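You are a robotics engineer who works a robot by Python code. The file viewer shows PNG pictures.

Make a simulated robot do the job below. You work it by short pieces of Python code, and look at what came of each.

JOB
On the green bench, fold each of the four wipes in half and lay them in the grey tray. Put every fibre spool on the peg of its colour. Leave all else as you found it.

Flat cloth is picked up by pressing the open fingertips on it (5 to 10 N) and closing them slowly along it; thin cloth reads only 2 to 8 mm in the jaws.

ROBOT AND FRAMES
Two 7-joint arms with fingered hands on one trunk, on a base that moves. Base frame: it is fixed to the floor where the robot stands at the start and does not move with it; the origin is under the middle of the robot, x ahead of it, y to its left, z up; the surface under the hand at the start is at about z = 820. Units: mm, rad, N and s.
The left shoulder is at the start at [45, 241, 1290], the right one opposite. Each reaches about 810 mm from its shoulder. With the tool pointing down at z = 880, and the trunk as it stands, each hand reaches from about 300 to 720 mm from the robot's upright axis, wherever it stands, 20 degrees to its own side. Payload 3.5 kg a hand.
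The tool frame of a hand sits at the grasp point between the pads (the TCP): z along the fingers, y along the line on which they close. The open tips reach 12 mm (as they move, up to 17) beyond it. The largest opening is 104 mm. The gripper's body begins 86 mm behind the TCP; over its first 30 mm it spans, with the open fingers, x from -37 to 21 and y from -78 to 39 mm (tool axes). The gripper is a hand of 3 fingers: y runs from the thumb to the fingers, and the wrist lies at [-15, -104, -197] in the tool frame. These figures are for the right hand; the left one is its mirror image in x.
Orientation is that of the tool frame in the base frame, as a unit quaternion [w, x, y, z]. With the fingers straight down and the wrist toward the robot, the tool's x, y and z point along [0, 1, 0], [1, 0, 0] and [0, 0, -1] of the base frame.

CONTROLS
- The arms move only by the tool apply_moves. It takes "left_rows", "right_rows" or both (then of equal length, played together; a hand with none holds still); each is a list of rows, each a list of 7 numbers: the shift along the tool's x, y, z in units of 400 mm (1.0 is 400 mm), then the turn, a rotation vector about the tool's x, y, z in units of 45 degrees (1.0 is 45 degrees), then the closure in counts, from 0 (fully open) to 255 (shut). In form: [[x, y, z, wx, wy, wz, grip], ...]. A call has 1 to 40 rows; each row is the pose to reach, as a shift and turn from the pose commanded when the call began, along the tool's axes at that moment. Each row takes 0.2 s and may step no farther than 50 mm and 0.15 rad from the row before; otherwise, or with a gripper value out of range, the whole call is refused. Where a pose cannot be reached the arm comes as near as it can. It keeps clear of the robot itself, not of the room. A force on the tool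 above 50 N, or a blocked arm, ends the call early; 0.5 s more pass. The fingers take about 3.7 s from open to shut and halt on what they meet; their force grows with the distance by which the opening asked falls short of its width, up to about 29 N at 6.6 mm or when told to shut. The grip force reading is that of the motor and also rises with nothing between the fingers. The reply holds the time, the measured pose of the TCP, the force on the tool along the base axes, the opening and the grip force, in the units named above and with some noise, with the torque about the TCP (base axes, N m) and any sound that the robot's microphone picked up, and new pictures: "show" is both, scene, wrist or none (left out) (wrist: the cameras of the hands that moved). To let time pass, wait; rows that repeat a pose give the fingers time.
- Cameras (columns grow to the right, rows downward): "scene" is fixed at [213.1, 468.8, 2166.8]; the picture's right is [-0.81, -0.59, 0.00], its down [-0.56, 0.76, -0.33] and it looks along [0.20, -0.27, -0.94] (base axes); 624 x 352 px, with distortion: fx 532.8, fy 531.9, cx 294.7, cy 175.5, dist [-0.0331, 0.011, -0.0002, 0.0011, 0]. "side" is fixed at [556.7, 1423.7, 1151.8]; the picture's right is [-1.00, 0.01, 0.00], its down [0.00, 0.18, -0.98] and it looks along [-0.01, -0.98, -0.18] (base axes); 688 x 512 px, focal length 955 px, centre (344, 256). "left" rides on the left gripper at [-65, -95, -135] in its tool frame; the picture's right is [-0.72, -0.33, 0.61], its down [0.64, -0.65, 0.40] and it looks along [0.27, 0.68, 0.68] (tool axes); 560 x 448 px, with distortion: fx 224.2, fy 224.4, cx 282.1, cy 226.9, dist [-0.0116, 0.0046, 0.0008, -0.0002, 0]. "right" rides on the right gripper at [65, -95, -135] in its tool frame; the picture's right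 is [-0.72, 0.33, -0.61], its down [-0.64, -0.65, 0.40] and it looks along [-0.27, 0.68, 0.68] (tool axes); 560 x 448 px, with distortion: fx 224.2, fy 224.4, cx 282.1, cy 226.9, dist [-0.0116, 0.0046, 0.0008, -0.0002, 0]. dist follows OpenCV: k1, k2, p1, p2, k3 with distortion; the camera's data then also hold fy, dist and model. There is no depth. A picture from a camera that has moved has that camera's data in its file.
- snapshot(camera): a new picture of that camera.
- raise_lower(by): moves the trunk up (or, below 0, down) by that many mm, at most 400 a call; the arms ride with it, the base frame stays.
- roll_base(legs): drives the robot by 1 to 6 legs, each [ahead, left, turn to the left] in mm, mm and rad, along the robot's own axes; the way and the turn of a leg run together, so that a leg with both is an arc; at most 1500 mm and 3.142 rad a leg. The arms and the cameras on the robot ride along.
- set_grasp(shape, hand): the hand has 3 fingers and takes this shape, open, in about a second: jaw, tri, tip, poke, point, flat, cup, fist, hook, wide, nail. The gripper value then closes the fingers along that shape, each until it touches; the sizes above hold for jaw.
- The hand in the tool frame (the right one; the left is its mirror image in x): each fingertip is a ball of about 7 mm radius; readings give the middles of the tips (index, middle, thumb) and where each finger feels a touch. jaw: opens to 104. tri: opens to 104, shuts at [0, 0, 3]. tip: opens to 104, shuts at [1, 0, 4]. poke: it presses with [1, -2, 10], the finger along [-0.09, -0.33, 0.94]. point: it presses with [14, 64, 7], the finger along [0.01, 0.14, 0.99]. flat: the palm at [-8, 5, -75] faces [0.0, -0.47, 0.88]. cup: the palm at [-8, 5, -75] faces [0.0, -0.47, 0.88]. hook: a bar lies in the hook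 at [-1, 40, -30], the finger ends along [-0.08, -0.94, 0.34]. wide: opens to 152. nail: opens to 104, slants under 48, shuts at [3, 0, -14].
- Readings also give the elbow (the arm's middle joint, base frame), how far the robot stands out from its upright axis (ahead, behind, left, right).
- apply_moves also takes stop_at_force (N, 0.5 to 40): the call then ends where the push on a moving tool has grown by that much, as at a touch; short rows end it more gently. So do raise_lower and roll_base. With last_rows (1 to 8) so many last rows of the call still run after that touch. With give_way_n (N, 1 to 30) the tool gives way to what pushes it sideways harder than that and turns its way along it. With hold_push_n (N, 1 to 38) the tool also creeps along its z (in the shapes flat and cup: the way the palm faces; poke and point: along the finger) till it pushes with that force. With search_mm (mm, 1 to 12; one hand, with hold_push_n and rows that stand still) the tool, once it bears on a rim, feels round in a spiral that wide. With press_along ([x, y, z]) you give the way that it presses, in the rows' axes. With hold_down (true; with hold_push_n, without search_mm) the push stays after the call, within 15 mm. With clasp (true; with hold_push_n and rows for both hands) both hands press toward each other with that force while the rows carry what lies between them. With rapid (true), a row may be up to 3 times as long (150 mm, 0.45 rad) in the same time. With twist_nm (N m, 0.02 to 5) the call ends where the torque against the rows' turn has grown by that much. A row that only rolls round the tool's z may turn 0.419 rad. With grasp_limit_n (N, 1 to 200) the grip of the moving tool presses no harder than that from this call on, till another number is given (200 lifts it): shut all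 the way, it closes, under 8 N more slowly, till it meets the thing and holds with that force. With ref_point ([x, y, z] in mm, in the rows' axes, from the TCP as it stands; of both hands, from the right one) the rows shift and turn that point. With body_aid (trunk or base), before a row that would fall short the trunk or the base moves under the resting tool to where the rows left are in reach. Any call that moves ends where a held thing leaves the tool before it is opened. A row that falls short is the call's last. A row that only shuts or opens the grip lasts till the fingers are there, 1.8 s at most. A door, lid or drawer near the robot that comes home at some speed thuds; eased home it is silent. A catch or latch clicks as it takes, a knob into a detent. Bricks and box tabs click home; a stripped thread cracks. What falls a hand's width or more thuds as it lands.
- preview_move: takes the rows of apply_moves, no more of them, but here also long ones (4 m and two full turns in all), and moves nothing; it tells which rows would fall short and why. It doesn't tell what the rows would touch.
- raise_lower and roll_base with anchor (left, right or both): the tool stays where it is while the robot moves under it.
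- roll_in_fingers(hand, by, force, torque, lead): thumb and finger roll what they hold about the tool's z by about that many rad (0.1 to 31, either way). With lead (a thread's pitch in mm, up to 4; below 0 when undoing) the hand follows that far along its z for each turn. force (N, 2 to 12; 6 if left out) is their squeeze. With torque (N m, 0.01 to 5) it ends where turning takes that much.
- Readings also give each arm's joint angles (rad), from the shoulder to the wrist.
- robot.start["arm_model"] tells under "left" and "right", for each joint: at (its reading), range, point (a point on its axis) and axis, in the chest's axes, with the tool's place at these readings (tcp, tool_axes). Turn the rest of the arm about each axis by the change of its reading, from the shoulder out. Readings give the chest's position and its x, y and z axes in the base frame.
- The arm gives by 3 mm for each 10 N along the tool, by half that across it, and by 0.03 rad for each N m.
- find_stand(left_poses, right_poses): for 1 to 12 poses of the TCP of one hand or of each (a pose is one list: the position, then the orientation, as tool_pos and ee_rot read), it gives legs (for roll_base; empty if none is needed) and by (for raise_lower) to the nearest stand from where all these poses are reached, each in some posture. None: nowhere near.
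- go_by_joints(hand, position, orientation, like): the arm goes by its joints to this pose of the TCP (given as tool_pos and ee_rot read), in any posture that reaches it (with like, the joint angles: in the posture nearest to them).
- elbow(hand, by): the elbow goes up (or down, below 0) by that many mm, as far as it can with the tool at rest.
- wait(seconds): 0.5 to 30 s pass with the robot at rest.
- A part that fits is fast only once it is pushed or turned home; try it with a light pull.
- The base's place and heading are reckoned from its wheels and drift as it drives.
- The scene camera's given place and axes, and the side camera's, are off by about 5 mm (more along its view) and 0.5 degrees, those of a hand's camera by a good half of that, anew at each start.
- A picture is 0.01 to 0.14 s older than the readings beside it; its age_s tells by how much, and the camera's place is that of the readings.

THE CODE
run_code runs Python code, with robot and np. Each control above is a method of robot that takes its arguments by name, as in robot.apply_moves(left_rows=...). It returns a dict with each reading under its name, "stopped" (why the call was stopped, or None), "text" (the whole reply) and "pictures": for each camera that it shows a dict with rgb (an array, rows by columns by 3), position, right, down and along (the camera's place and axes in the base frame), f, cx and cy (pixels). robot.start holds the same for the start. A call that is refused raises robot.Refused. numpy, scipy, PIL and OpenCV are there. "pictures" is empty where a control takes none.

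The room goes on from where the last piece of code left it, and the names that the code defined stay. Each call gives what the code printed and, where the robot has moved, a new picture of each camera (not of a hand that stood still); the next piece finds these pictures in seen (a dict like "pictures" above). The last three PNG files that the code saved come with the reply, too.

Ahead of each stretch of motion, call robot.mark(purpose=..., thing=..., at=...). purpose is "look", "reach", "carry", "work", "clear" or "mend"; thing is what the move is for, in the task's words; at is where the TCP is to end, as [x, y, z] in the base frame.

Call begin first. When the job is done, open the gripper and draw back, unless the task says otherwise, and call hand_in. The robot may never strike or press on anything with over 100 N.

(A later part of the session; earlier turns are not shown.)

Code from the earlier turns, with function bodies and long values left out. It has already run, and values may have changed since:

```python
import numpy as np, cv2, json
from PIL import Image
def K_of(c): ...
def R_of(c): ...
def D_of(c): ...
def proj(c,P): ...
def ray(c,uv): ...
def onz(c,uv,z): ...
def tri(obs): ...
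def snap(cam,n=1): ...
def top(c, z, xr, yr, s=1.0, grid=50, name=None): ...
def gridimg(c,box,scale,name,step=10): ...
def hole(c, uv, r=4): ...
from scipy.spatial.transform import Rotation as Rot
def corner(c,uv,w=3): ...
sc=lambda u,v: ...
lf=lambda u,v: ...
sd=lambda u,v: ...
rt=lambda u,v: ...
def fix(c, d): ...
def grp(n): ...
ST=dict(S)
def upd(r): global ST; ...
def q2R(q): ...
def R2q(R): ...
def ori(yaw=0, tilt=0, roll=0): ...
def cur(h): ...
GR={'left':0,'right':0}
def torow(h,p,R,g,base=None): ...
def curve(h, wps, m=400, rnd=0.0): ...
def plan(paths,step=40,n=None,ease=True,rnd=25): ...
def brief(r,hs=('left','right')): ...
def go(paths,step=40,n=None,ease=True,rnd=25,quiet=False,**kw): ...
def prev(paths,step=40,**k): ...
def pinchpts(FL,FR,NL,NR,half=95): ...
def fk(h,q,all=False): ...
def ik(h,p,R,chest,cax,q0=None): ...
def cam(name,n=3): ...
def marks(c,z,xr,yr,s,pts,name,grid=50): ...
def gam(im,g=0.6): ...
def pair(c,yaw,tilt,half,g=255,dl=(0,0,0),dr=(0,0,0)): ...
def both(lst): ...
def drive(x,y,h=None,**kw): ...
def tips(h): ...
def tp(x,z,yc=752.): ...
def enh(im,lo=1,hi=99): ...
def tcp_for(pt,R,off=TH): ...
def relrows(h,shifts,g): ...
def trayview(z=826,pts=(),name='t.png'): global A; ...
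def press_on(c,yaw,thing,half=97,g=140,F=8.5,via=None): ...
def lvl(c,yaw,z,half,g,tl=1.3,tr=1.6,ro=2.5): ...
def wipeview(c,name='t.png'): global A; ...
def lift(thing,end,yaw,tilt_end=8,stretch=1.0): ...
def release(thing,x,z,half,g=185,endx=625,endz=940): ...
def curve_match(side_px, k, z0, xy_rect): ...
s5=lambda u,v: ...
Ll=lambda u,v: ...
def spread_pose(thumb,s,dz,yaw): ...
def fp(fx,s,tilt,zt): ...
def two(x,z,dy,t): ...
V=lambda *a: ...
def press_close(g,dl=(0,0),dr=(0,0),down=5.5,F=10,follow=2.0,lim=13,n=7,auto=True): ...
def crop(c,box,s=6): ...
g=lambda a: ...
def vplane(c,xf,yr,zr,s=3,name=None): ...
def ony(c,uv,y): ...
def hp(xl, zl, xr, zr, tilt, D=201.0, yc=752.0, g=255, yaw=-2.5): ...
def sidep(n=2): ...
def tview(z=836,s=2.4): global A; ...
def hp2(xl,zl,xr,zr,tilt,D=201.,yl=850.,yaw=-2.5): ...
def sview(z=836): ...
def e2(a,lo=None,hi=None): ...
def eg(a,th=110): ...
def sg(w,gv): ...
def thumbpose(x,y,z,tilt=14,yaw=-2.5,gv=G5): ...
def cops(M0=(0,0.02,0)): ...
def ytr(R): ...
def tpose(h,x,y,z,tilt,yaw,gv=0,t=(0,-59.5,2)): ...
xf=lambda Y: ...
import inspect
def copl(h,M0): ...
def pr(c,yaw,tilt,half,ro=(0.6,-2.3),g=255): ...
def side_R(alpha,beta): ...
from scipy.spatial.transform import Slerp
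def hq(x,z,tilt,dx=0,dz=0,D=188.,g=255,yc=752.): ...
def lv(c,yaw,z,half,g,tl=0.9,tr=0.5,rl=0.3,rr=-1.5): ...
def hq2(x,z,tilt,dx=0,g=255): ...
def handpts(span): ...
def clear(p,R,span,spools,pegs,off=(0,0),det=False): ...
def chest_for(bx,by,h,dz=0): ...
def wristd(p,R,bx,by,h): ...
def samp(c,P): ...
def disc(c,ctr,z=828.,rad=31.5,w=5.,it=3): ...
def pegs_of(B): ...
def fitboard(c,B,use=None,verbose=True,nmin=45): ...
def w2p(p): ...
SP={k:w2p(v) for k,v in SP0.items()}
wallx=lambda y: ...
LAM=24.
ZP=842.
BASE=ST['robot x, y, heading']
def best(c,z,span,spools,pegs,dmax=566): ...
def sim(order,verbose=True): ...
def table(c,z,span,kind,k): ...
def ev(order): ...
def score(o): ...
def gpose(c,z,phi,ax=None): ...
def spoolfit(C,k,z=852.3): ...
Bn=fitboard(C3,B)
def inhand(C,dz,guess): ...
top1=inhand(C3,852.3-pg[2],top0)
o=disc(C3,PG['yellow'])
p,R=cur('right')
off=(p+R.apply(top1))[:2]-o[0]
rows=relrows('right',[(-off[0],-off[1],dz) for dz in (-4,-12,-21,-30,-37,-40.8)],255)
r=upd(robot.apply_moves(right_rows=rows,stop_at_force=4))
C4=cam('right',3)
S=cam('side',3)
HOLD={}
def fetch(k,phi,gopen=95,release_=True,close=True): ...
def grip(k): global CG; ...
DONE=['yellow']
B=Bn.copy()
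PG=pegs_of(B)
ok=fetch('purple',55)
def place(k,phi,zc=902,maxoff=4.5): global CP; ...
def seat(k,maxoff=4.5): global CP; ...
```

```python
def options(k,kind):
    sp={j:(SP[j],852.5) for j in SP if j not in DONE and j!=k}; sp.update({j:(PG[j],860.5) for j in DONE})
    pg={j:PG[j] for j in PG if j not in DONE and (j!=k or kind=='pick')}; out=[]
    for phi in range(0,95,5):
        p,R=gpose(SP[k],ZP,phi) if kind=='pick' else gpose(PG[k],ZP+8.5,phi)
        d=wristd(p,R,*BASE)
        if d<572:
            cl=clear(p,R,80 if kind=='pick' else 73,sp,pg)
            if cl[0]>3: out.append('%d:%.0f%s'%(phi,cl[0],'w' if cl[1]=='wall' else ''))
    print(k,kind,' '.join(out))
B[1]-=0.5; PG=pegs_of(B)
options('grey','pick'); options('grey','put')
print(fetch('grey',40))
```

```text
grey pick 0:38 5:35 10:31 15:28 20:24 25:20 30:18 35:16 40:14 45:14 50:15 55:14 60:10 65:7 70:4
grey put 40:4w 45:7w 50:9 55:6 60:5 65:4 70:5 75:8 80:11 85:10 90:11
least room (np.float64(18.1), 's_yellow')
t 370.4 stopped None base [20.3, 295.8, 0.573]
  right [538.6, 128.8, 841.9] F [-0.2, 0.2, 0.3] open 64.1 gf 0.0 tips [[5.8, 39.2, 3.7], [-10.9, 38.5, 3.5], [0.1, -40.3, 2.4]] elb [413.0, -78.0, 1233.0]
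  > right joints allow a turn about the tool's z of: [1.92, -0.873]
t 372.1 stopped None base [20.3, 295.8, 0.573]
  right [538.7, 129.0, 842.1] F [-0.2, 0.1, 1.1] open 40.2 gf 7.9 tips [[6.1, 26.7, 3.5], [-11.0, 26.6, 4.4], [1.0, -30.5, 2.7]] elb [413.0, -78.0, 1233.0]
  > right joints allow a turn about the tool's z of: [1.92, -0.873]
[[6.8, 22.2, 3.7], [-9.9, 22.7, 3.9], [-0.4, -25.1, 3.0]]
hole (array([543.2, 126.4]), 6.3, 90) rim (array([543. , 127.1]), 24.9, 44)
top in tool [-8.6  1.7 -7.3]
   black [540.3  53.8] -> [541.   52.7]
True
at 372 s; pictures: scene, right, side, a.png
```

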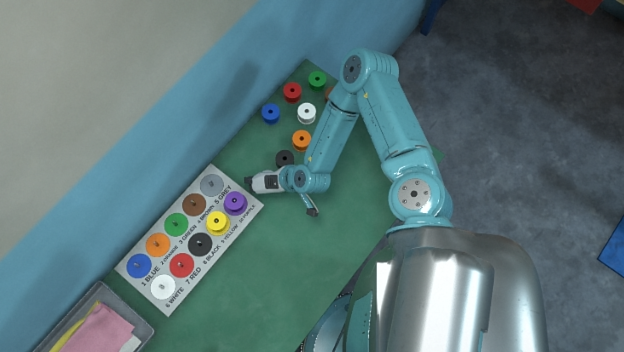

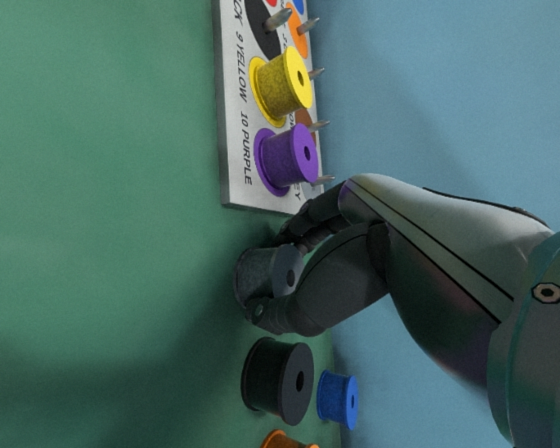

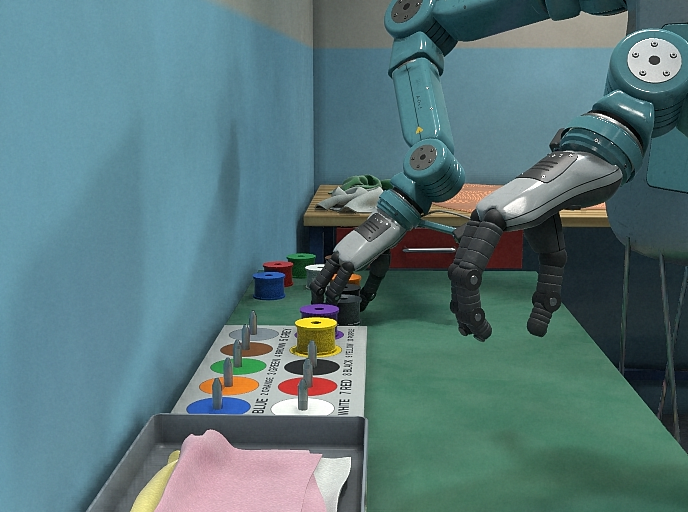

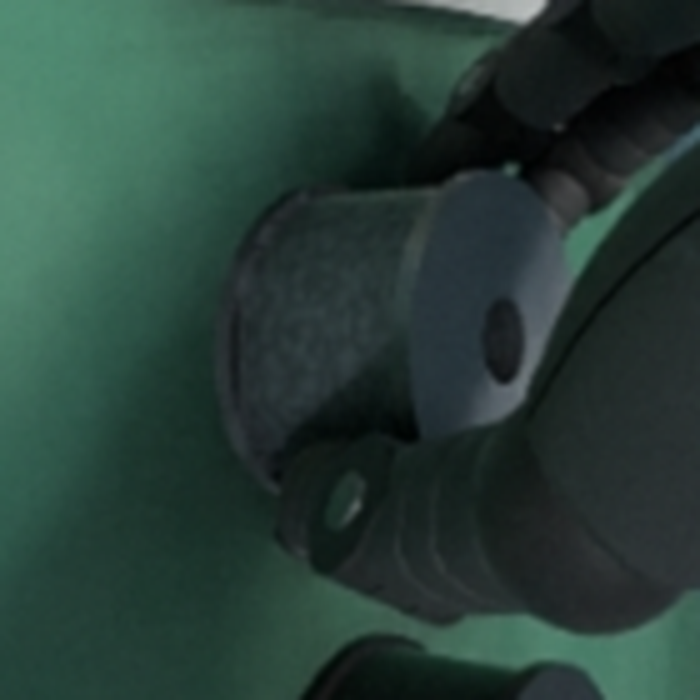

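```python
print(place('grey',52))
```

```text
least room (np.float64(14.8), 'wall') at the seat (np.float64(6.3), 'p_brown')
t 374.4 stopped None base [20.3, 295.8, 0.573]
  right [656.3, 223.4, 888.7] F [-1.0, -0.4, -0.3] open 40.7 gf 8.2 tips [[6.1, 26.7, 3.5], [-11.0, 26.6, 4.4], [1.0, -30.5, 2.7]] elb [453.0, -24.0, 1244.0]
  > right joints allow a turn about the tool's z of: [3.142, -0.524]
hole (array([660.9, 221.5]), 6.2, 90) rim (array([660.9, 222.3]), 24.5, 41)
top [-8.5  1.3 -7.4] disc (array([660.5, 221.8]), np.float64(32.4), np.int64(72)) model [660.9 221.7] refit [660.5 222.6]
off [ 0.4 -0.3]
t 376.3 stopped None base [20.3, 295.8, 0.573]
  right [656.0, 223.8, 851.8] F [-0.5, 0.1, 3.0] open 40.8 gf 7.7 tips [[6.4, 26.3, 3.7], [-11.0, 26.6, 4.4], [1.0, -30.5, 2.7]] elb [456.0, -11.0, 1223.0]
  > right joints allow a turn about the tool's z of: [2.967, -0.524]
True
at 376 s; pictures: scene, right, side, a.png
```

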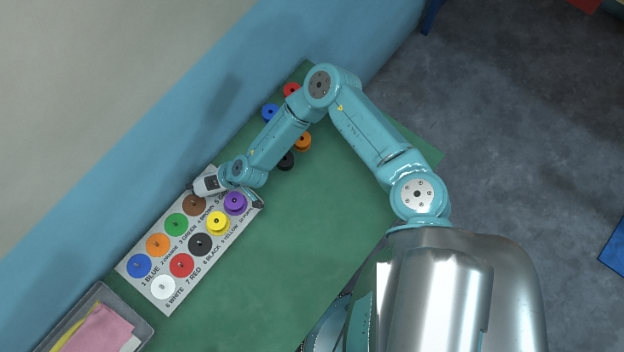

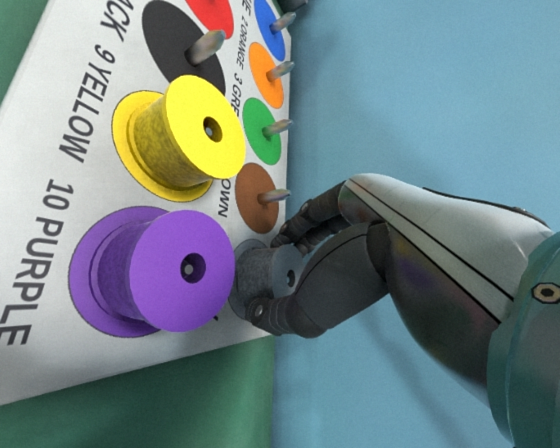

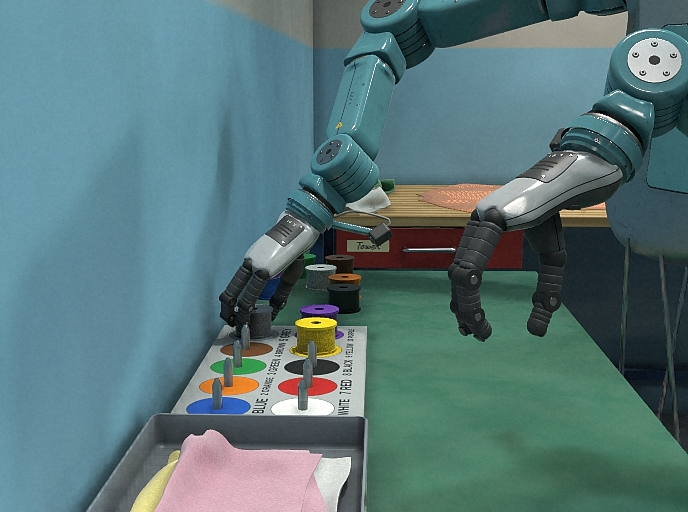

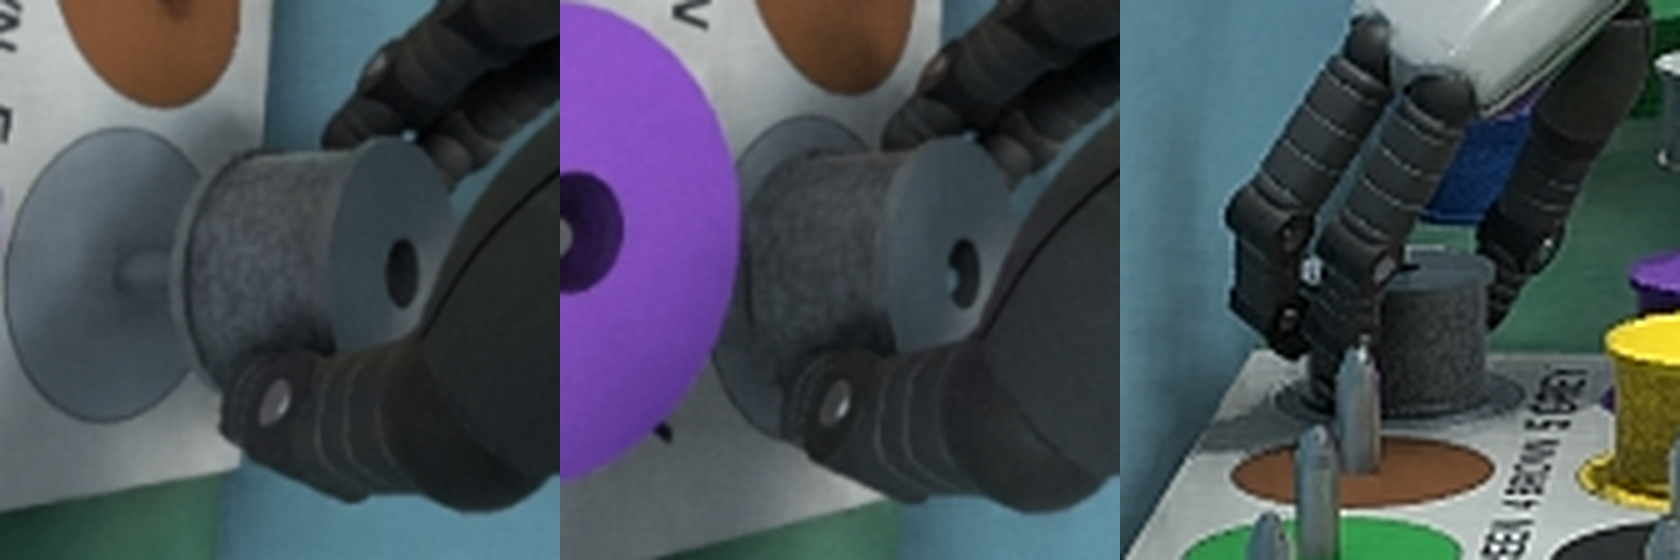

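```python
src=inspect.getsource(seat).replace("+0.6-p[2]","+1.3-p[2]").replace("HOLD['dz']+3.0","HOLD['dz']+4.0")
exec(src)
options('black','pick'); options('black','put')
ok=fetch('black',40); print(ok)
if ok and HOLD['top'] is not None and np.linalg.norm(HOLD['top']-[-7.8,2,-8])<3: print(place('black',40))
```

```text
black pick 0:45 5:48 10:46 15:42 20:39 25:35 30:32 35:28 40:24 45:21 50:17 55:14 60:10 65:7 70:4
black put 0:25 5:26 10:27 15:29 20:31 25:28 30:24 35:20 40:16 45:12 50:9 55:6 60:5 65:4
least room (np.float64(11.8), 'wall')
t 380.4 stopped None base [20.3, 295.8, 0.573]
  right [537.6, 53.6, 842.1] F [-0.2, -0.1, 0.0] open 64.6 gf 0.1 tips [[6.6, 38.4, 4.0], [-11.1, 38.6, 3.8], [-0.3, -39.8, 2.8]] elb [374.0, -120.0, 1256.0]
  > right joints allow a turn about the tool's z of: [2.094, -0.349]
t 382.1 stopped None base [20.3, 295.8, 0.573]
  right [537.7, 53.8, 842.1] F [0.0, -0.2, 0.0] open 41.8 gf 7.6 tips [[5.8, 26.8, 4.0], [-10.4, 26.5, 3.6], [0.0, -31.0, 2.4]] elb [375.0, -119.0, 1256.0]
  > right joints allow a turn about the tool's z of: [2.094, -0.349]
[[3.8, 22.8, 4.7], [-10.1, 20.8, 3.2], [-1.0, -25.1, 2.7]]
hole (array([541. ,  52.9]), 6.3, 90) rim (array([540.8,  53.5]), 24.9, 46)
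top in tool [-6.8  1.9 -8.1]
   blue [653.9 -36.7] -> [654.4 -37.4]
   orange [537.5 -21.2] -> [537.  -20.9]
True
least room (np.float64(25.2), 's_purple') at the seat (np.float64(16.6), 'p_red')
t 385.3 stopped None base [20.3, 295.8, 0.573]
  right [581.6, 366.5, 888.5] F [0.2, -0.6, -0.6] open 41.2 gf 8.2 tips [[5.8, 26.8, 4.0], [-10.4, 26.5, 3.6], [0.0, -31.0, 2.4]] elb [476.0, 98.0, 1193.0]
  > right joints allow a turn about the tool's z of: [2.269, -2.443]
hole (array([584.9, 364.8]), 6.2, 90) rim (array([584.7, 364.7]), 25.4, 51)
top [-7.3  1.4 -7.9] disc (array([585.5, 364.7]), np.float64(31.9), np.int64(70)) model [585.3 365.2] refit [585.6 365.2]
off [-0.6  0.2]
t 387.3 stopped None base [20.3, 295.8, 0.573]
  right [582.1, 366.4, 852.0] F [-0.1, -0.7, 0.2] open 41.2 gf 7.9 tips [[5.8, 26.8, 4.0], [-10.4, 26.5, 3.6], [0.0, -31.0, 2.4]] elb [471.0, 107.0, 1176.0]
  > right joints allow a turn about the tool's z of: [1.92, -0.873]
True
at 387 s; pictures: scene, right, side, a.png
```

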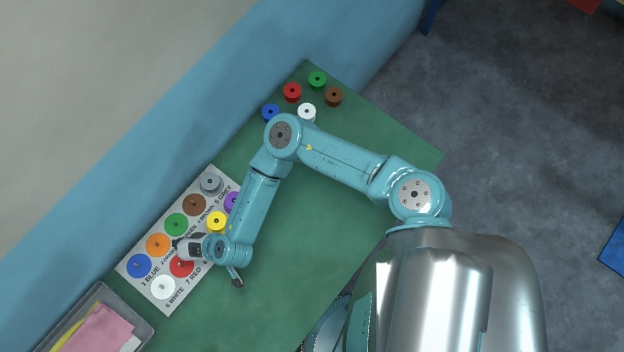

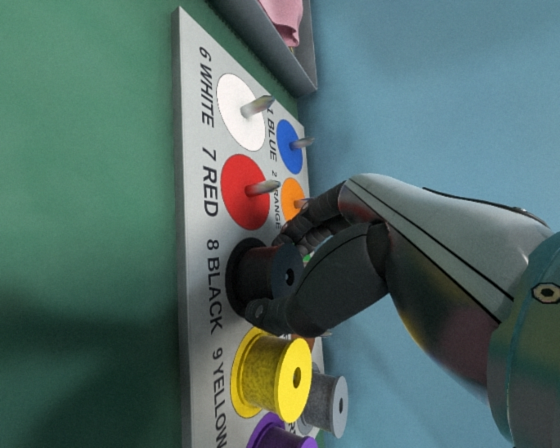

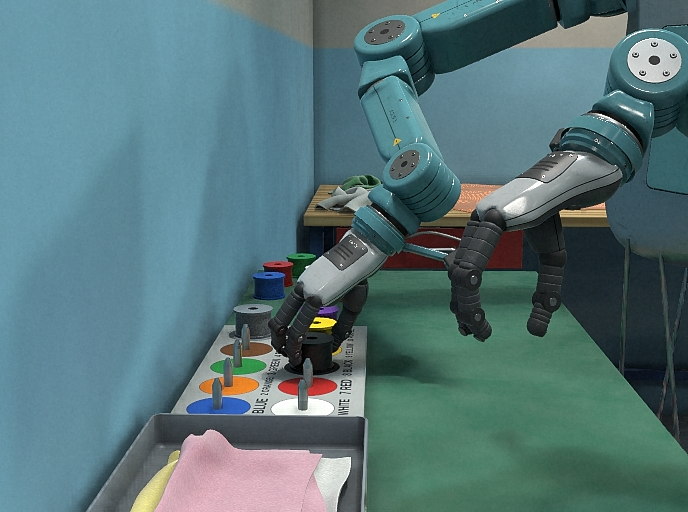

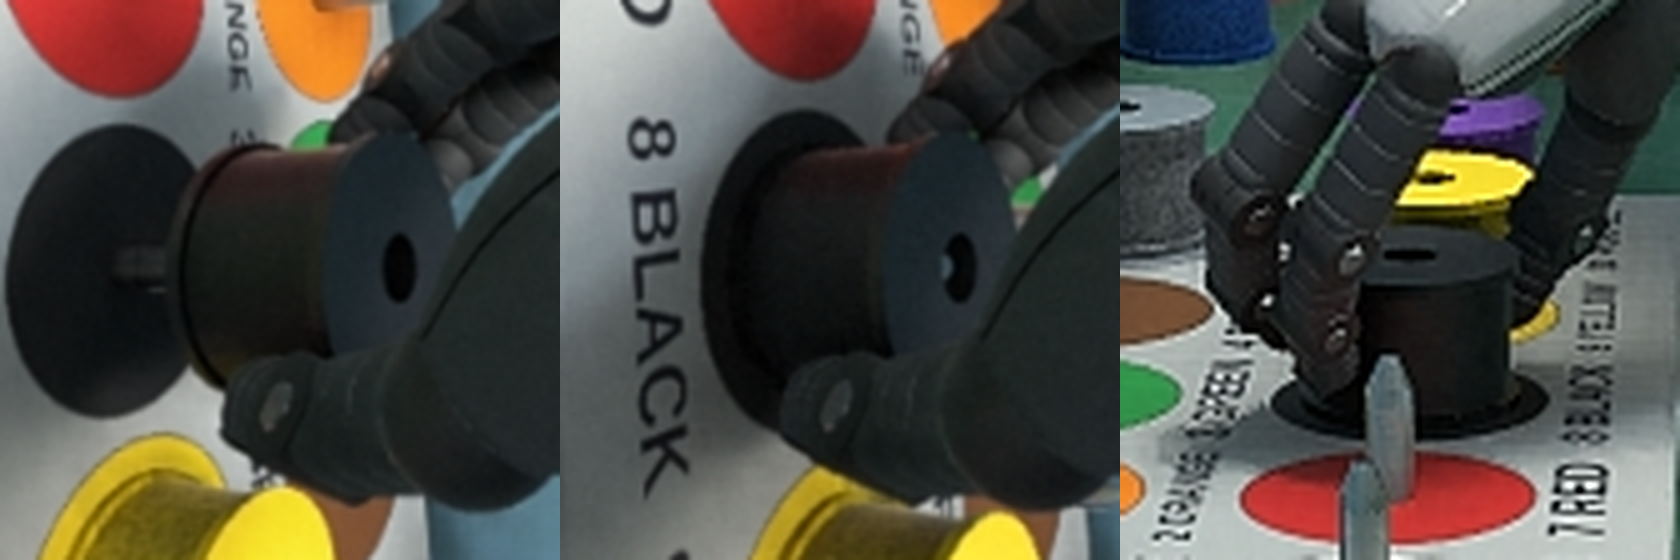

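```python
for k in('brown','green','orange'): options(k,'pick'); options(k,'put')
```

```text
brown pick 25:4 30:6 35:9 40:7 45:6 50:6 55:7 60:8 65:10 70:11 75:11 80:12 85:13 90:16
brown put 40:4w 45:7w 50:9 55:6 60:5 65:4
green pick 
green put 40:4w 45:7w 50:9 55:6 60:5 65:4 70:5 75:8 80:11 85:10 90:10
orange pick 0:35 5:38 10:40 15:42 20:44 25:47 30:51 35:54 40:54 45:50 50:47 55:43 60:40 65:36 70:32 75:29 80:25 85:22 90:19
orange put 40:4w 45:7w 50:9 55:6 60:5 65:4 70:5 75:8 80:11 85:10 90:10
at 387 s; pictures: none, as the robot has not moved
```

```python
ok=fetch('brown',70); print(ok)
Image.fromarray(CG['rgb']).save('b.png')
if ok and HOLD['top'] is not None and np.linalg.norm(HOLD['top']-[-7.8,2,-8])<3: print(place('brown',49))
```

```text
least room (np.float64(10.8), 's_white')
t 393.5 stopped None base [20.3, 295.8, 0.573]
  right [538.0, -183.7, 841.1] F [-0.8, 0.2, -0.3] open 65.8 gf 0.0 tips [[5.9, 38.5, 4.2], [-11.2, 38.4, 3.9], [0.2, -39.9, 2.5]] elb [227.0, -162.0, 1180.0]
  > right joints allow a turn about the tool's z of: [1.571, -2.443]
t 395.3 stopped None base [20.3, 295.8, 0.573]
  right [538.2, -183.8, 841.3] F [-0.2, 0.3, -0.2] open 39.2 gf 7.8 tips [[5.3, 25.8, 4.1], [-11.6, 25.4, 4.5], [0.0, -31.4, 3.7]] elb [227.0, -162.0, 1180.0]
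  > right joints allow a turn about the tool's z of: [1.571, -2.443]
[[4.5, 21.5, 3.5], [-9.5, 20.0, 2.9], [0.7, -24.8, 3.0]]
hole (array([ 541.3, -182.1]), 6.2, 90) rim (array([ 540.9, -181.5]), 24.8, 50)
top in tool [-6.6  2.8 -9.1]
True
least room (np.float64(11.7), 'wall') at the seat (np.float64(8.7), 'wall')
t 400.0 stopped None base [20.3, 295.8, 0.573]
  right [659.7, 291.3, 886.3] F [0.3, -1.0, -0.4] open 39.8 gf 8.0 tips [[5.3, 25.8, 4.1], [-10.9, 23.1, 3.7], [0.0, -31.4, 3.7]] elb [436.0, 9.0, 1151.0]
  > right joints allow a turn about the tool's z of: [2.443, -1.92]
hole (array([663. , 291.9]), 6.4, 90) rim (array([662.3, 292.8]), 24.8, 43)
top [-6.4  2.6 -9.2] disc (array([664.8, 291. ]), np.float64(32.1), np.int64(68)) model [665. 291.] refit [664.7 291.7]
off [-1.8  0.9]
t 401.9 stopped None base [20.3, 295.8, 0.573]
  right [662.4, 290.0, 850.9] F [0.0, 0.0, -0.3] open 39.8 gf 8.1 tips [[5.3, 25.8, 4.1], [-10.9, 23.1, 3.7], [0.0, -31.4, 3.7]] elb [431.0, 18.0, 1135.0]
  > right joints allow a turn about the tool's z of: [2.269, -1.745]
True
at 402 s; pictures: scene, right, side, b.png, a.png
```

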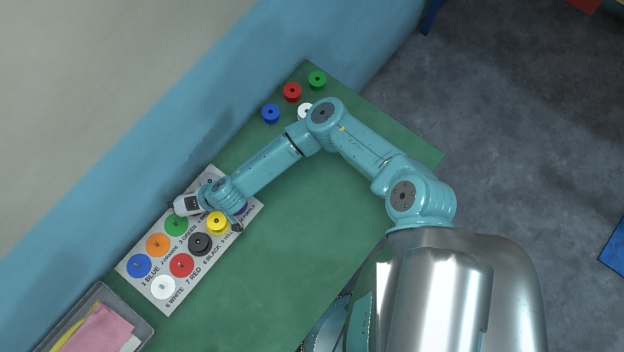

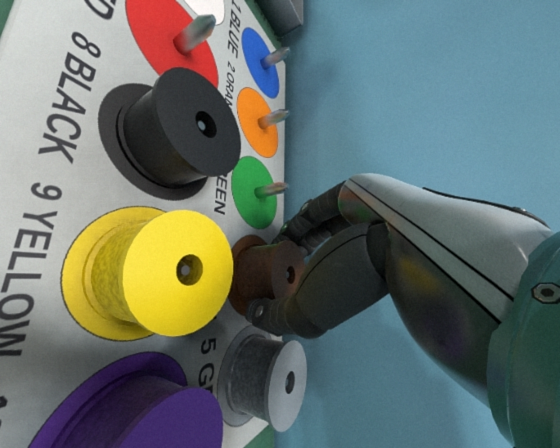

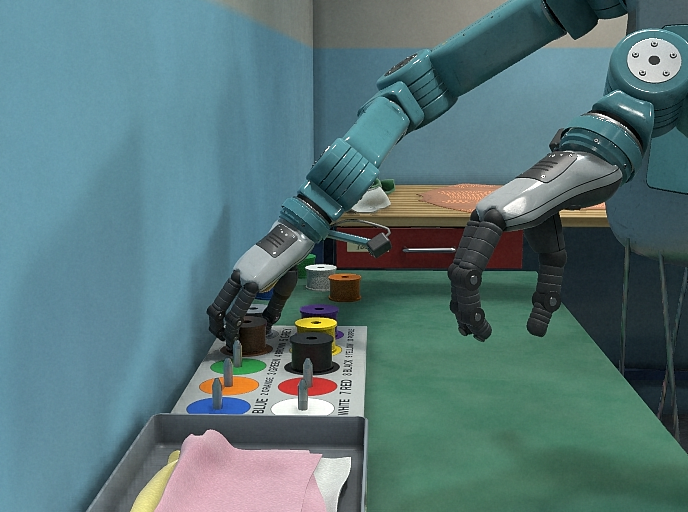

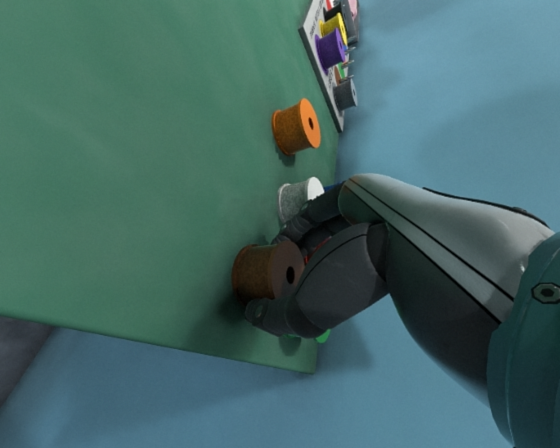

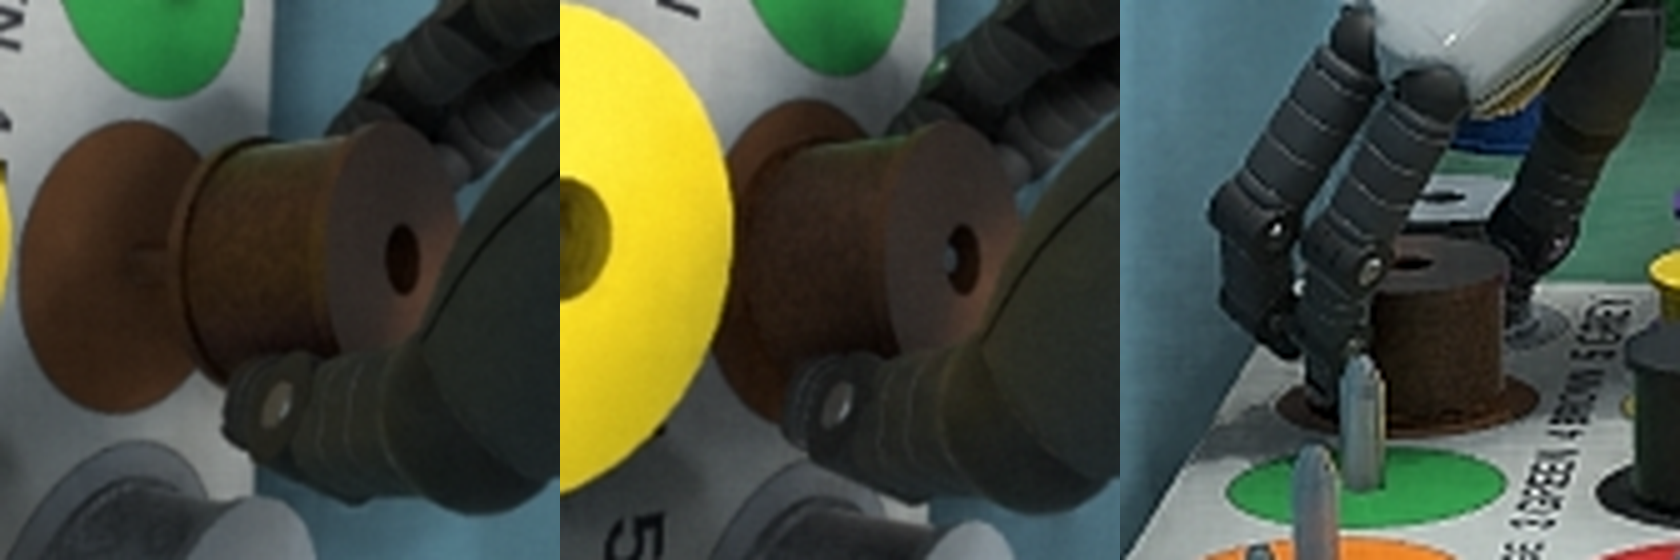

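```python
options('green','pick'); options('green','put')
ok=fetch('green',8); print(ok)
Image.fromarray(CG['rgb']).save('b.png')
if ok and HOLD['top'] is not None and np.linalg.norm(HOLD['top']-[-7.8,2,-8])<3: print(place('green',50))
```

```text
green pick 0:13w 5:14w 10:11 15:7 20:4
green put 40:4w 45:7w 50:9 55:6 60:5 65:4
least room (np.float64(7.4), 'wall')
t 407.9 stopped None base [20.3, 295.8, 0.573]
  right [605.2, -194.0, 842.2] F [0.4, -1.1, 0.7] open 65.4 gf 0.1 tips [[5.1, 39.8, 4.3], [-10.8, 38.8, 4.2], [-0.3, -40.1, 2.9]] elb [359.0, -133.0, 1274.0]
  > right joints allow a turn about the tool's z of: [2.618, -0.175]
t 409.6 stopped None base [20.3, 295.8, 0.573]
  right [605.1, -193.9, 842.0] F [0.6, -0.8, 0.5] open 39.8 gf 8.3 tips [[5.9, 25.7, 4.4], [-10.7, 25.9, 4.0], [0.6, -30.3, 2.3]] elb [359.0, -133.0, 1274.0]
  > right joints allow a turn about the tool's z of: [2.618, -0.175]
[[4.4, 21.5, 4.9], [-9.4, 20.6, 4.2], [-1.4, -25.1, 4.1]]
hole (array([ 606.1, -198.3]), 6.2, 90) rim (array([ 606.2, -198.3]), 25.1, 42)
top in tool [-8.4  0.4 -7.5]
   blue [654.4 -37.4] -> [651.3 -38.6]
   red [ 644.1 -126.2] -> [ 641.2 -127.2]
   white [574.1 -96.8] -> [571.3 -97.5]
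True
least room (np.float64(12.6), 'wall') at the seat (np.float64(7.3), 'p_orange')
t 414.6 stopped None base [20.3, 295.8, 0.573]
  right [667.5, 362.9, 889.1] F [-0.1, -0.5, -0.5] open 40.3 gf 7.4 tips [[5.9, 25.7, 4.4], [-10.7, 25.9, 4.0], [0.6, -30.3, 2.3]] elb [447.0, 72.0, 1136.0]
  > right joints allow a turn about the tool's z of: [1.92, -1.396]
hole (array([671.9, 360.9]), 6.2, 90) rim (array([672. , 361.1]), 25.0, 41)
top [-8.5  1.3 -7.5] disc (array([669.1, 360.4]), np.float64(32.2), np.int64(72)) model [669.  360.3] refit [669.  360.9]
off [2.8 0.5]
t 416.5 stopped None base [20.3, 295.8, 0.573]
  right [664.6, 362.1, 852.1] F [-0.5, -0.4, 2.6] open 40.7 gf 8.3 tips [[6.1, 24.4, 4.4], [-10.7, 25.9, 4.0], [-0.8, -30.8, 2.1]] elb [438.0, 81.0, 1121.0]
  > right joints allow a turn about the tool's z of: [1.745, -1.396]
True
at 417 s; pictures: scene, right, side, b.png, a.png
```

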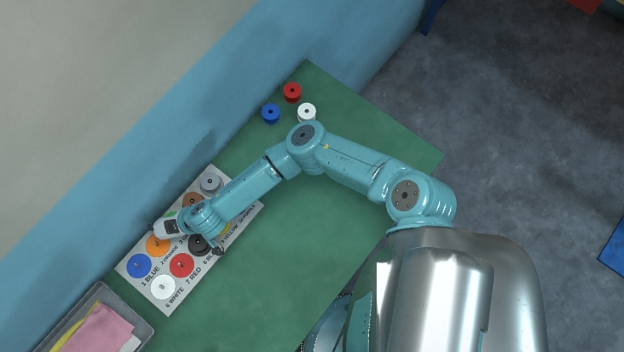

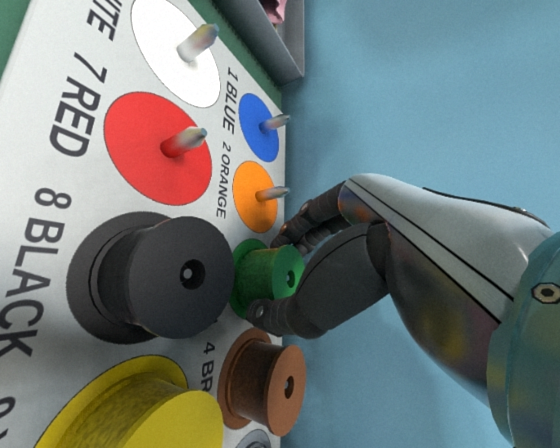

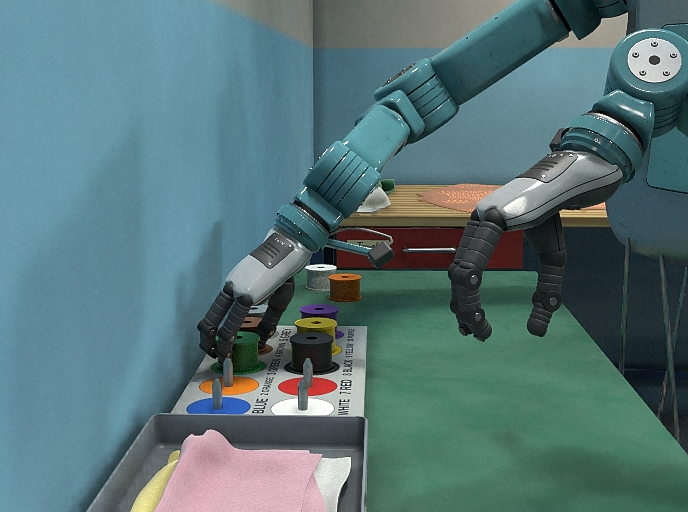

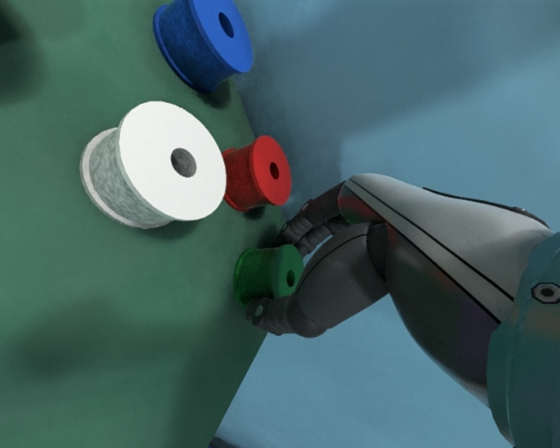

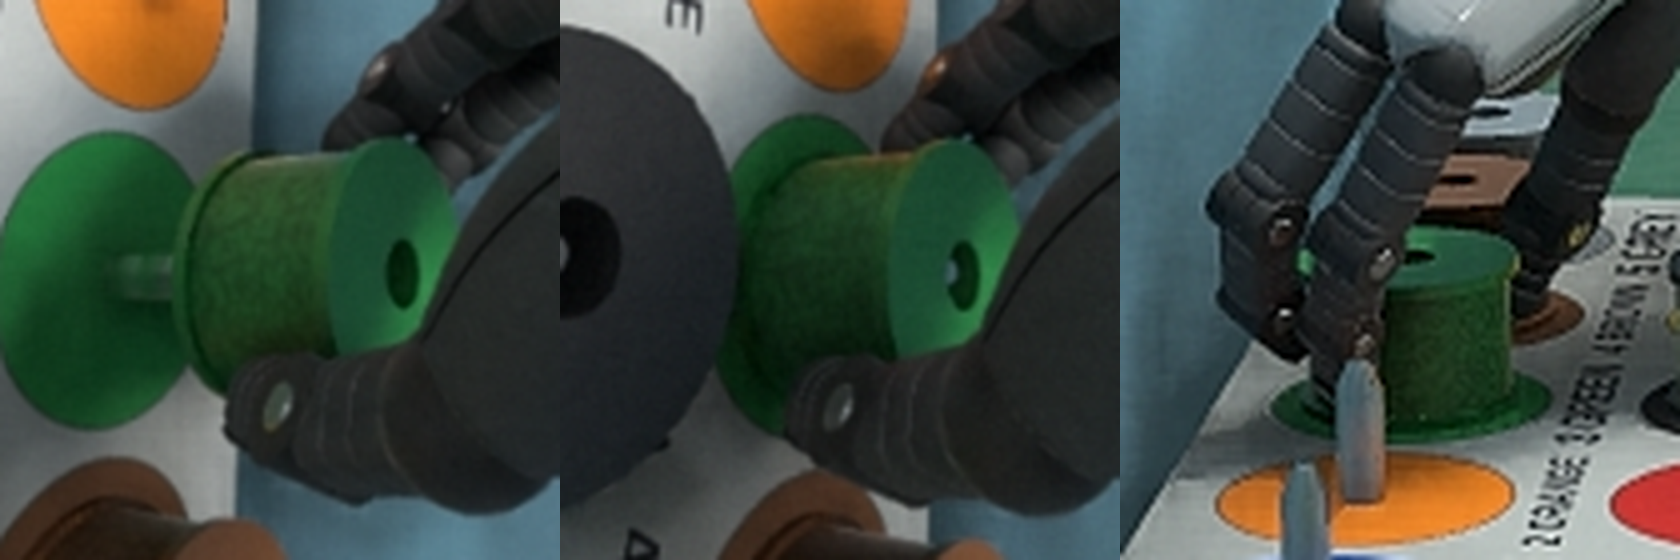

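```python
SP['blue']=np.array([653.8,-37.2]); SP['red']=np.array([642.8,-126.6]); SP['white']=np.array([572.7,-97.1])
options('orange','pick'); options('orange','put')
ok=fetch('orange',45); print(ok)
Image.fromarray(CG['rgb']).save('b.png')
if ok and HOLD['top'] is not None and np.linalg.norm(HOLD['top']-[-7.8,2,-8])<3: print(place('orange',50))
```

```text
orange pick 0:36 5:38 10:39 15:41 20:44 25:47 30:50 35:54 40:53 45:50 50:46 55:42 60:39 65:35 70:31 75:28 80:24 85:21 90:18
orange put 40:4w 45:7w 50:9 55:6 60:5 65:4
least room (np.float64(10.0), 'wall')
t 421.7 stopped None base [20.3, 295.8, 0.573]
  right [533.6, -19.7, 840.8] F [0.3, 0.0, 0.4] open 63.4 gf 0.0 tips [[7.7, 39.4, 4.1], [-10.7, 39.5, 3.3], [-0.1, -40.4, 3.0]] elb [355.0, -136.0, 1286.0]
  > right joints allow a turn about the tool's z of: [2.618, -4.538]
t 423.6 stopped None base [20.3, 295.8, 0.573]
  right [533.6, -19.6, 841.4] F [0.2, 0.0, 0.9] open 39.8 gf 8.2 tips [[5.6, 26.6, 4.2], [-10.9, 25.0, 3.7], [-0.1, -31.2, 2.9]] elb [355.0, -136.0, 1286.0]
  > right joints allow a turn about the tool's z of: [2.618, -4.538]
[[4.7, 22.0, 5.0], [-11.2, 20.2, 3.9], [-1.3, -26.0, 3.6]]
hole (array([536.7, -20.9]), 6.2, 90) rim (array([536.8, -20.6]), 24.9, 55)
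top in tool [-7.3  1.3 -8.7]
   red [ 642.8 -126.6] -> [ 644.  -126.4]
   white [572.7 -97.1] -> [573.1 -96.3]
True
least room (np.float64(12.0), 'wall') at the seat (np.float64(8.3), 'p_blue')
t 428.0 stopped None base [20.3, 295.8, 0.573]
  right [670.2, 430.0, 889.3] F [-0.4, 0.0, -0.5] open 39.8 gf 8.3 tips [[5.6, 26.6, 4.2], [-10.9, 25.0, 3.7], [-0.1, -31.2, 2.9]] elb [445.0, 139.0, 1127.0]
  > right joints allow a turn about the tool's z of: [1.396, -1.047]
hole (array([673.1, 429.3]), 6.3, 90) rim (array([673.1, 429.5]), 25.0, 50)
top [-6.9  1.4 -8.8] disc (array([673.6, 429.6]), np.float64(32.2), np.int64(77)) model [673.1 429.5] refit [673.4 429.9]
off [-0.5 -0.3]
t 430.0 stopped None base [20.3, 295.8, 0.573]
  right [670.3, 430.4, 851.7] F [-0.1, -0.3, 0.9] open 39.8 gf 8.4 tips [[5.6, 26.6, 4.2], [-10.9, 25.0, 3.7], [-0.1, -31.2, 2.9]] elb [434.0, 150.0, 1113.0]
  > right joints allow a turn about the tool's z of: [1.222, -1.047]
True
at 430 s; pictures: scene, right, side, b.png, a.png
```

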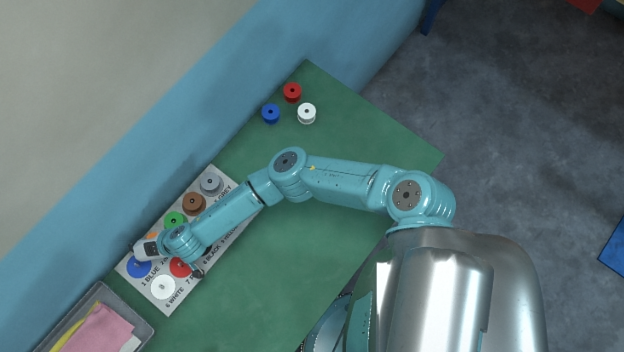

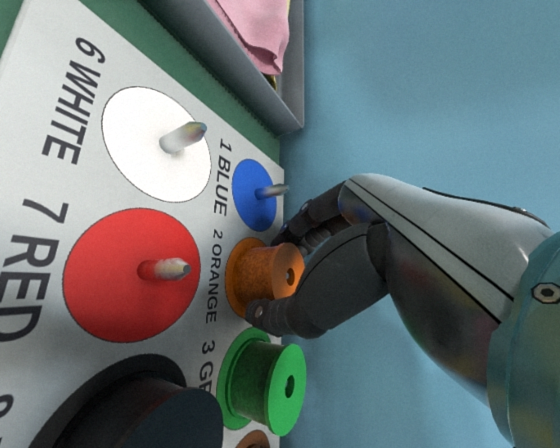

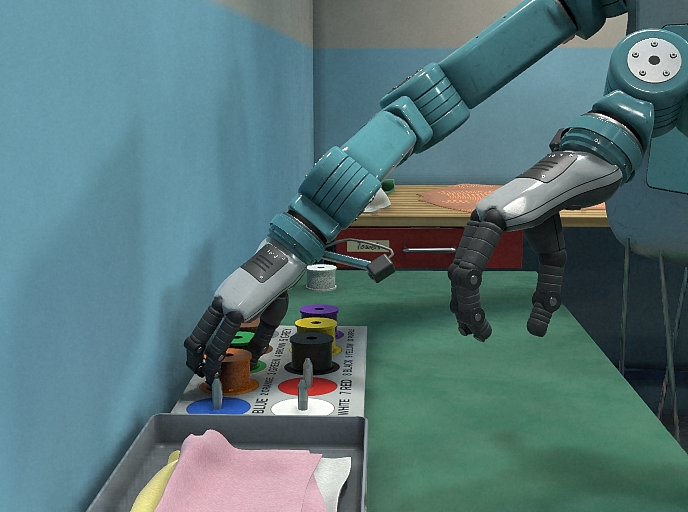

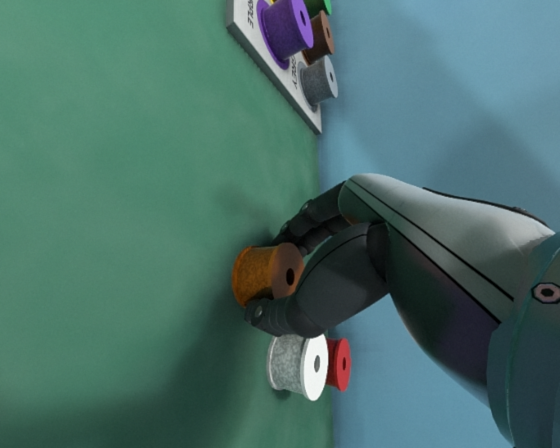

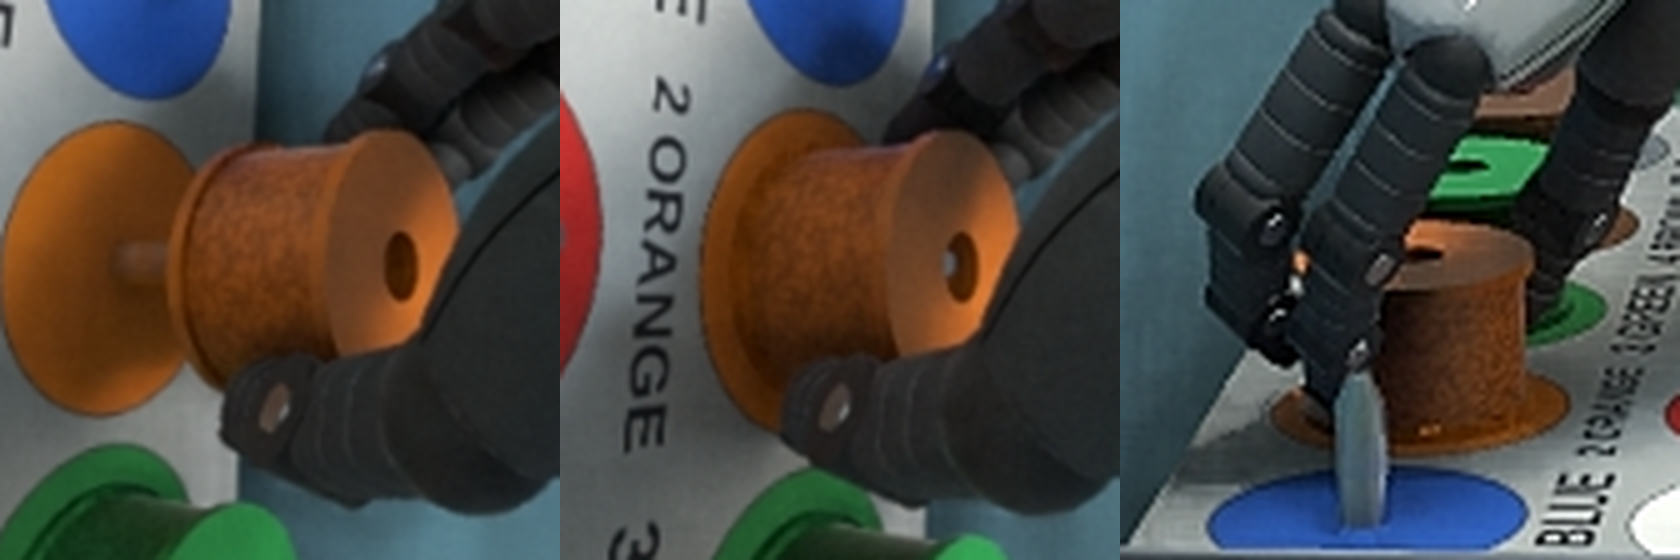

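```python
def fetch(k,phi,gopen=95,bow=25):
    p0,R0=cur('right'); p,R=gpose(SP[k],ZP,phi); Rm=Slerp([0,1],Rot.concatenate([R0,R]))(0.6)
    GR['right']=114
    W={'right':[(p0+[0,0,26],R0,114),(p0+[0,0,50],R0,110),(np.r_[(p0[:2]+p[:2])/2-[bow,0],905],Rm,100),(np.r_[p[:2]-[3,0],897],R,gopen),(p+[0,0,28],R,gopen),(p,R,gopen)]}
    rows,ab=plan(W,38,None,True,16)
    pv=robot.preview_move(right_rows=rows['right_rows'])
    if 'short' in pv['text']: print(pv['text']); return False
    sp={j:(SP[j],852.5) for j in SP if j not in DONE and j!=k}; sp.update({j:(PG[j],860.5) for j in DONE[:-1]})
    cl=[clear(a[0],a[1],121-0.42*a[2],sp,{j:PG[j] for j in PG if j not in DONE}) for a in ab['right']]; print('least room',min(cl),'end',cl[-1])
    if min(cl)[0]<4: return False
    robot.mark(purpose='clear',thing=DONE[-1]+' fibre spool',at=list(map(float,p0+[0,0,50])))
    r=upd(robot.apply_moves(right_rows=[[0,0,0,0,0,0,114]]))
    if r['stopped']: brief(r,['right']); return False
    robot.mark(purpose='reach',thing=k+' fibre spool',at=list(map(float,p)))
    rows,ab=plan(W,38,None,True,16)
    r=upd(robot.apply_moves(**rows)); GR['right']=gopen; brief(r,['right']); print('aimed',p.round(1))
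    if r['stopped'] or np.linalg.norm(ST['right_contact_force'])>3: return False
    return grip(k)
options('blue','pick'); options('blue','put')
ok=fetch('blue',75); print(ok)
if ok: Image.fromarray(CG['rgb']).save('b.png')
```

```text
blue pick 55:4w 60:7w 65:10w 70:13w 75:13 80:10 85:8 90:7
blue put 45:7w 50:10w 55:11 60:8 65:5
right hand would fall short: row 17, 18, 19, 20 (row 17: joint 3, 5 at its end (1 is at the shoulder); short by 7.0 mm and 0.0 rad; another posture of the arm reaches the last pose; with body_aid the robot looks for a place from which the rows are in reach)
right fingertips at the last pose, as now bent (base frame): [[654.0, -12.0, 836.0], [669.0, -17.0, 842.0], [644.0, -68.0, 839.0]]
False
at 430 s; pictures: scene, side
```

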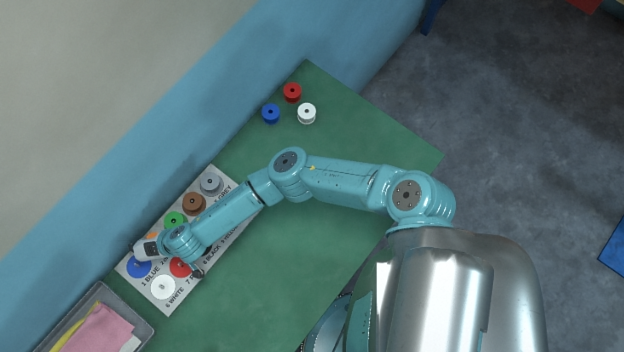

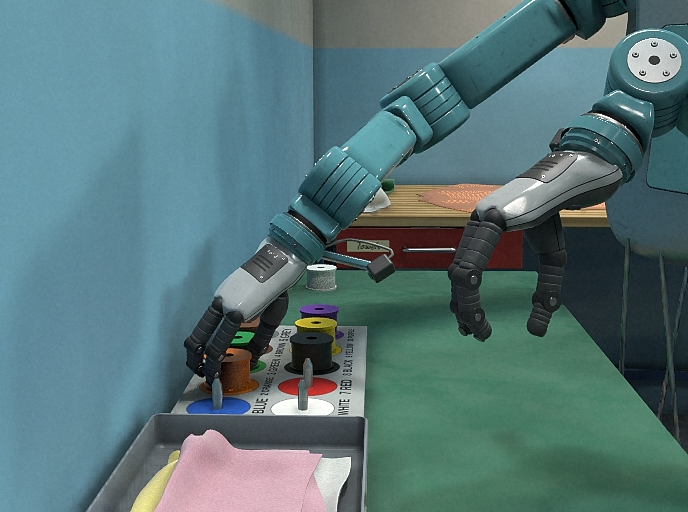

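```python
print(ST['right_joint angles'])
def fpath(k,phi,gopen=95,bow=25,frac=0.6,tilt=0,lam=0):
    p0,R0=cur('right'); p,R=gpose(SP[k],ZP,phi); Rm=Slerp([0,1],Rot.concatenate([R0,R]))(frac)*Rot.from_euler('xy',[-tilt,lam],degrees=True)
    return {'right':[(p0+[0,0,26],R0,114),(p0+[0,0,50],R0,110),(np.r_[(p0[:2]+p[:2])/2-[bow,0],905],Rm,100),(np.r_[p[:2]-[3,0],897],R,gopen),(p+[0,0,28],R,gopen),(p,R,gopen)]}
GR['right']=114
for phi in (65,70,75):
    for frac,bow in ((0.2,25),(0.6,10),(1.0,25),(1.0,10)):
        rows,ab=plan(fpath('blue',phi,95,bow,frac),38,None,True,16)
        t=robot.preview_move(right_rows=rows['right_rows'])['text'].split('\n')[0]; print(phi,frac,bow,t[:130])
```

```text
[0.937, 0.443, -1.187, 1.141, 0.283, -0.918, 0.51]
65 0.2 25 every row is in reach
65 0.6 10 every row is in reach
65 1.0 25 every row is in reach
65 1.0 10 right hand would fall short: row 18, 19, 20 (row 18: joint 3, 5 at its end (1 is at the shoulder); short by 18.0 mm and 0.0 rad; a
70 0.2 25 every row is in reach
70 0.6 10 right hand would fall short: row 18, 19, 20 (row 18: joint 3, 5 at its end (1 is at the shoulder); short by 22.0 mm and 0.0 rad; a
70 1.0 25 right hand would fall short: row 18, 19, 20 (row 18: joint 3, 5 at its end (1 is at the shoulder); short by 22.0 mm and 0.0 rad; a
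70 1.0 10 right hand would fall short: row 18, 19, 20 (row 18: joint 3, 5 at its end (1 is at the shoulder); short by 22.0 mm and 0.0 rad; a
75 0.2 25 every row is in reach
75 0.6 10 right hand would fall short: row 17, 18, 19, 20 (row 17: joint 3, 5 at its end (1 is at the shoulder); short by 8.0 mm and 0.0 rad
75 1.0 25 right hand would fall short: row 17, 18, 19, 20 (row 17: joint 3, 5 at its end (1 is at the shoulder); short by 8.0 mm and 0.0 rad
75 1.0 10 right hand would fall short: row 17, 18, 19, 20 (row 17: joint 3, 5 at its end (1 is at the shoulder); short by 8.0 mm and 0.0 rad
at 430 s; pictures: scene, side
```

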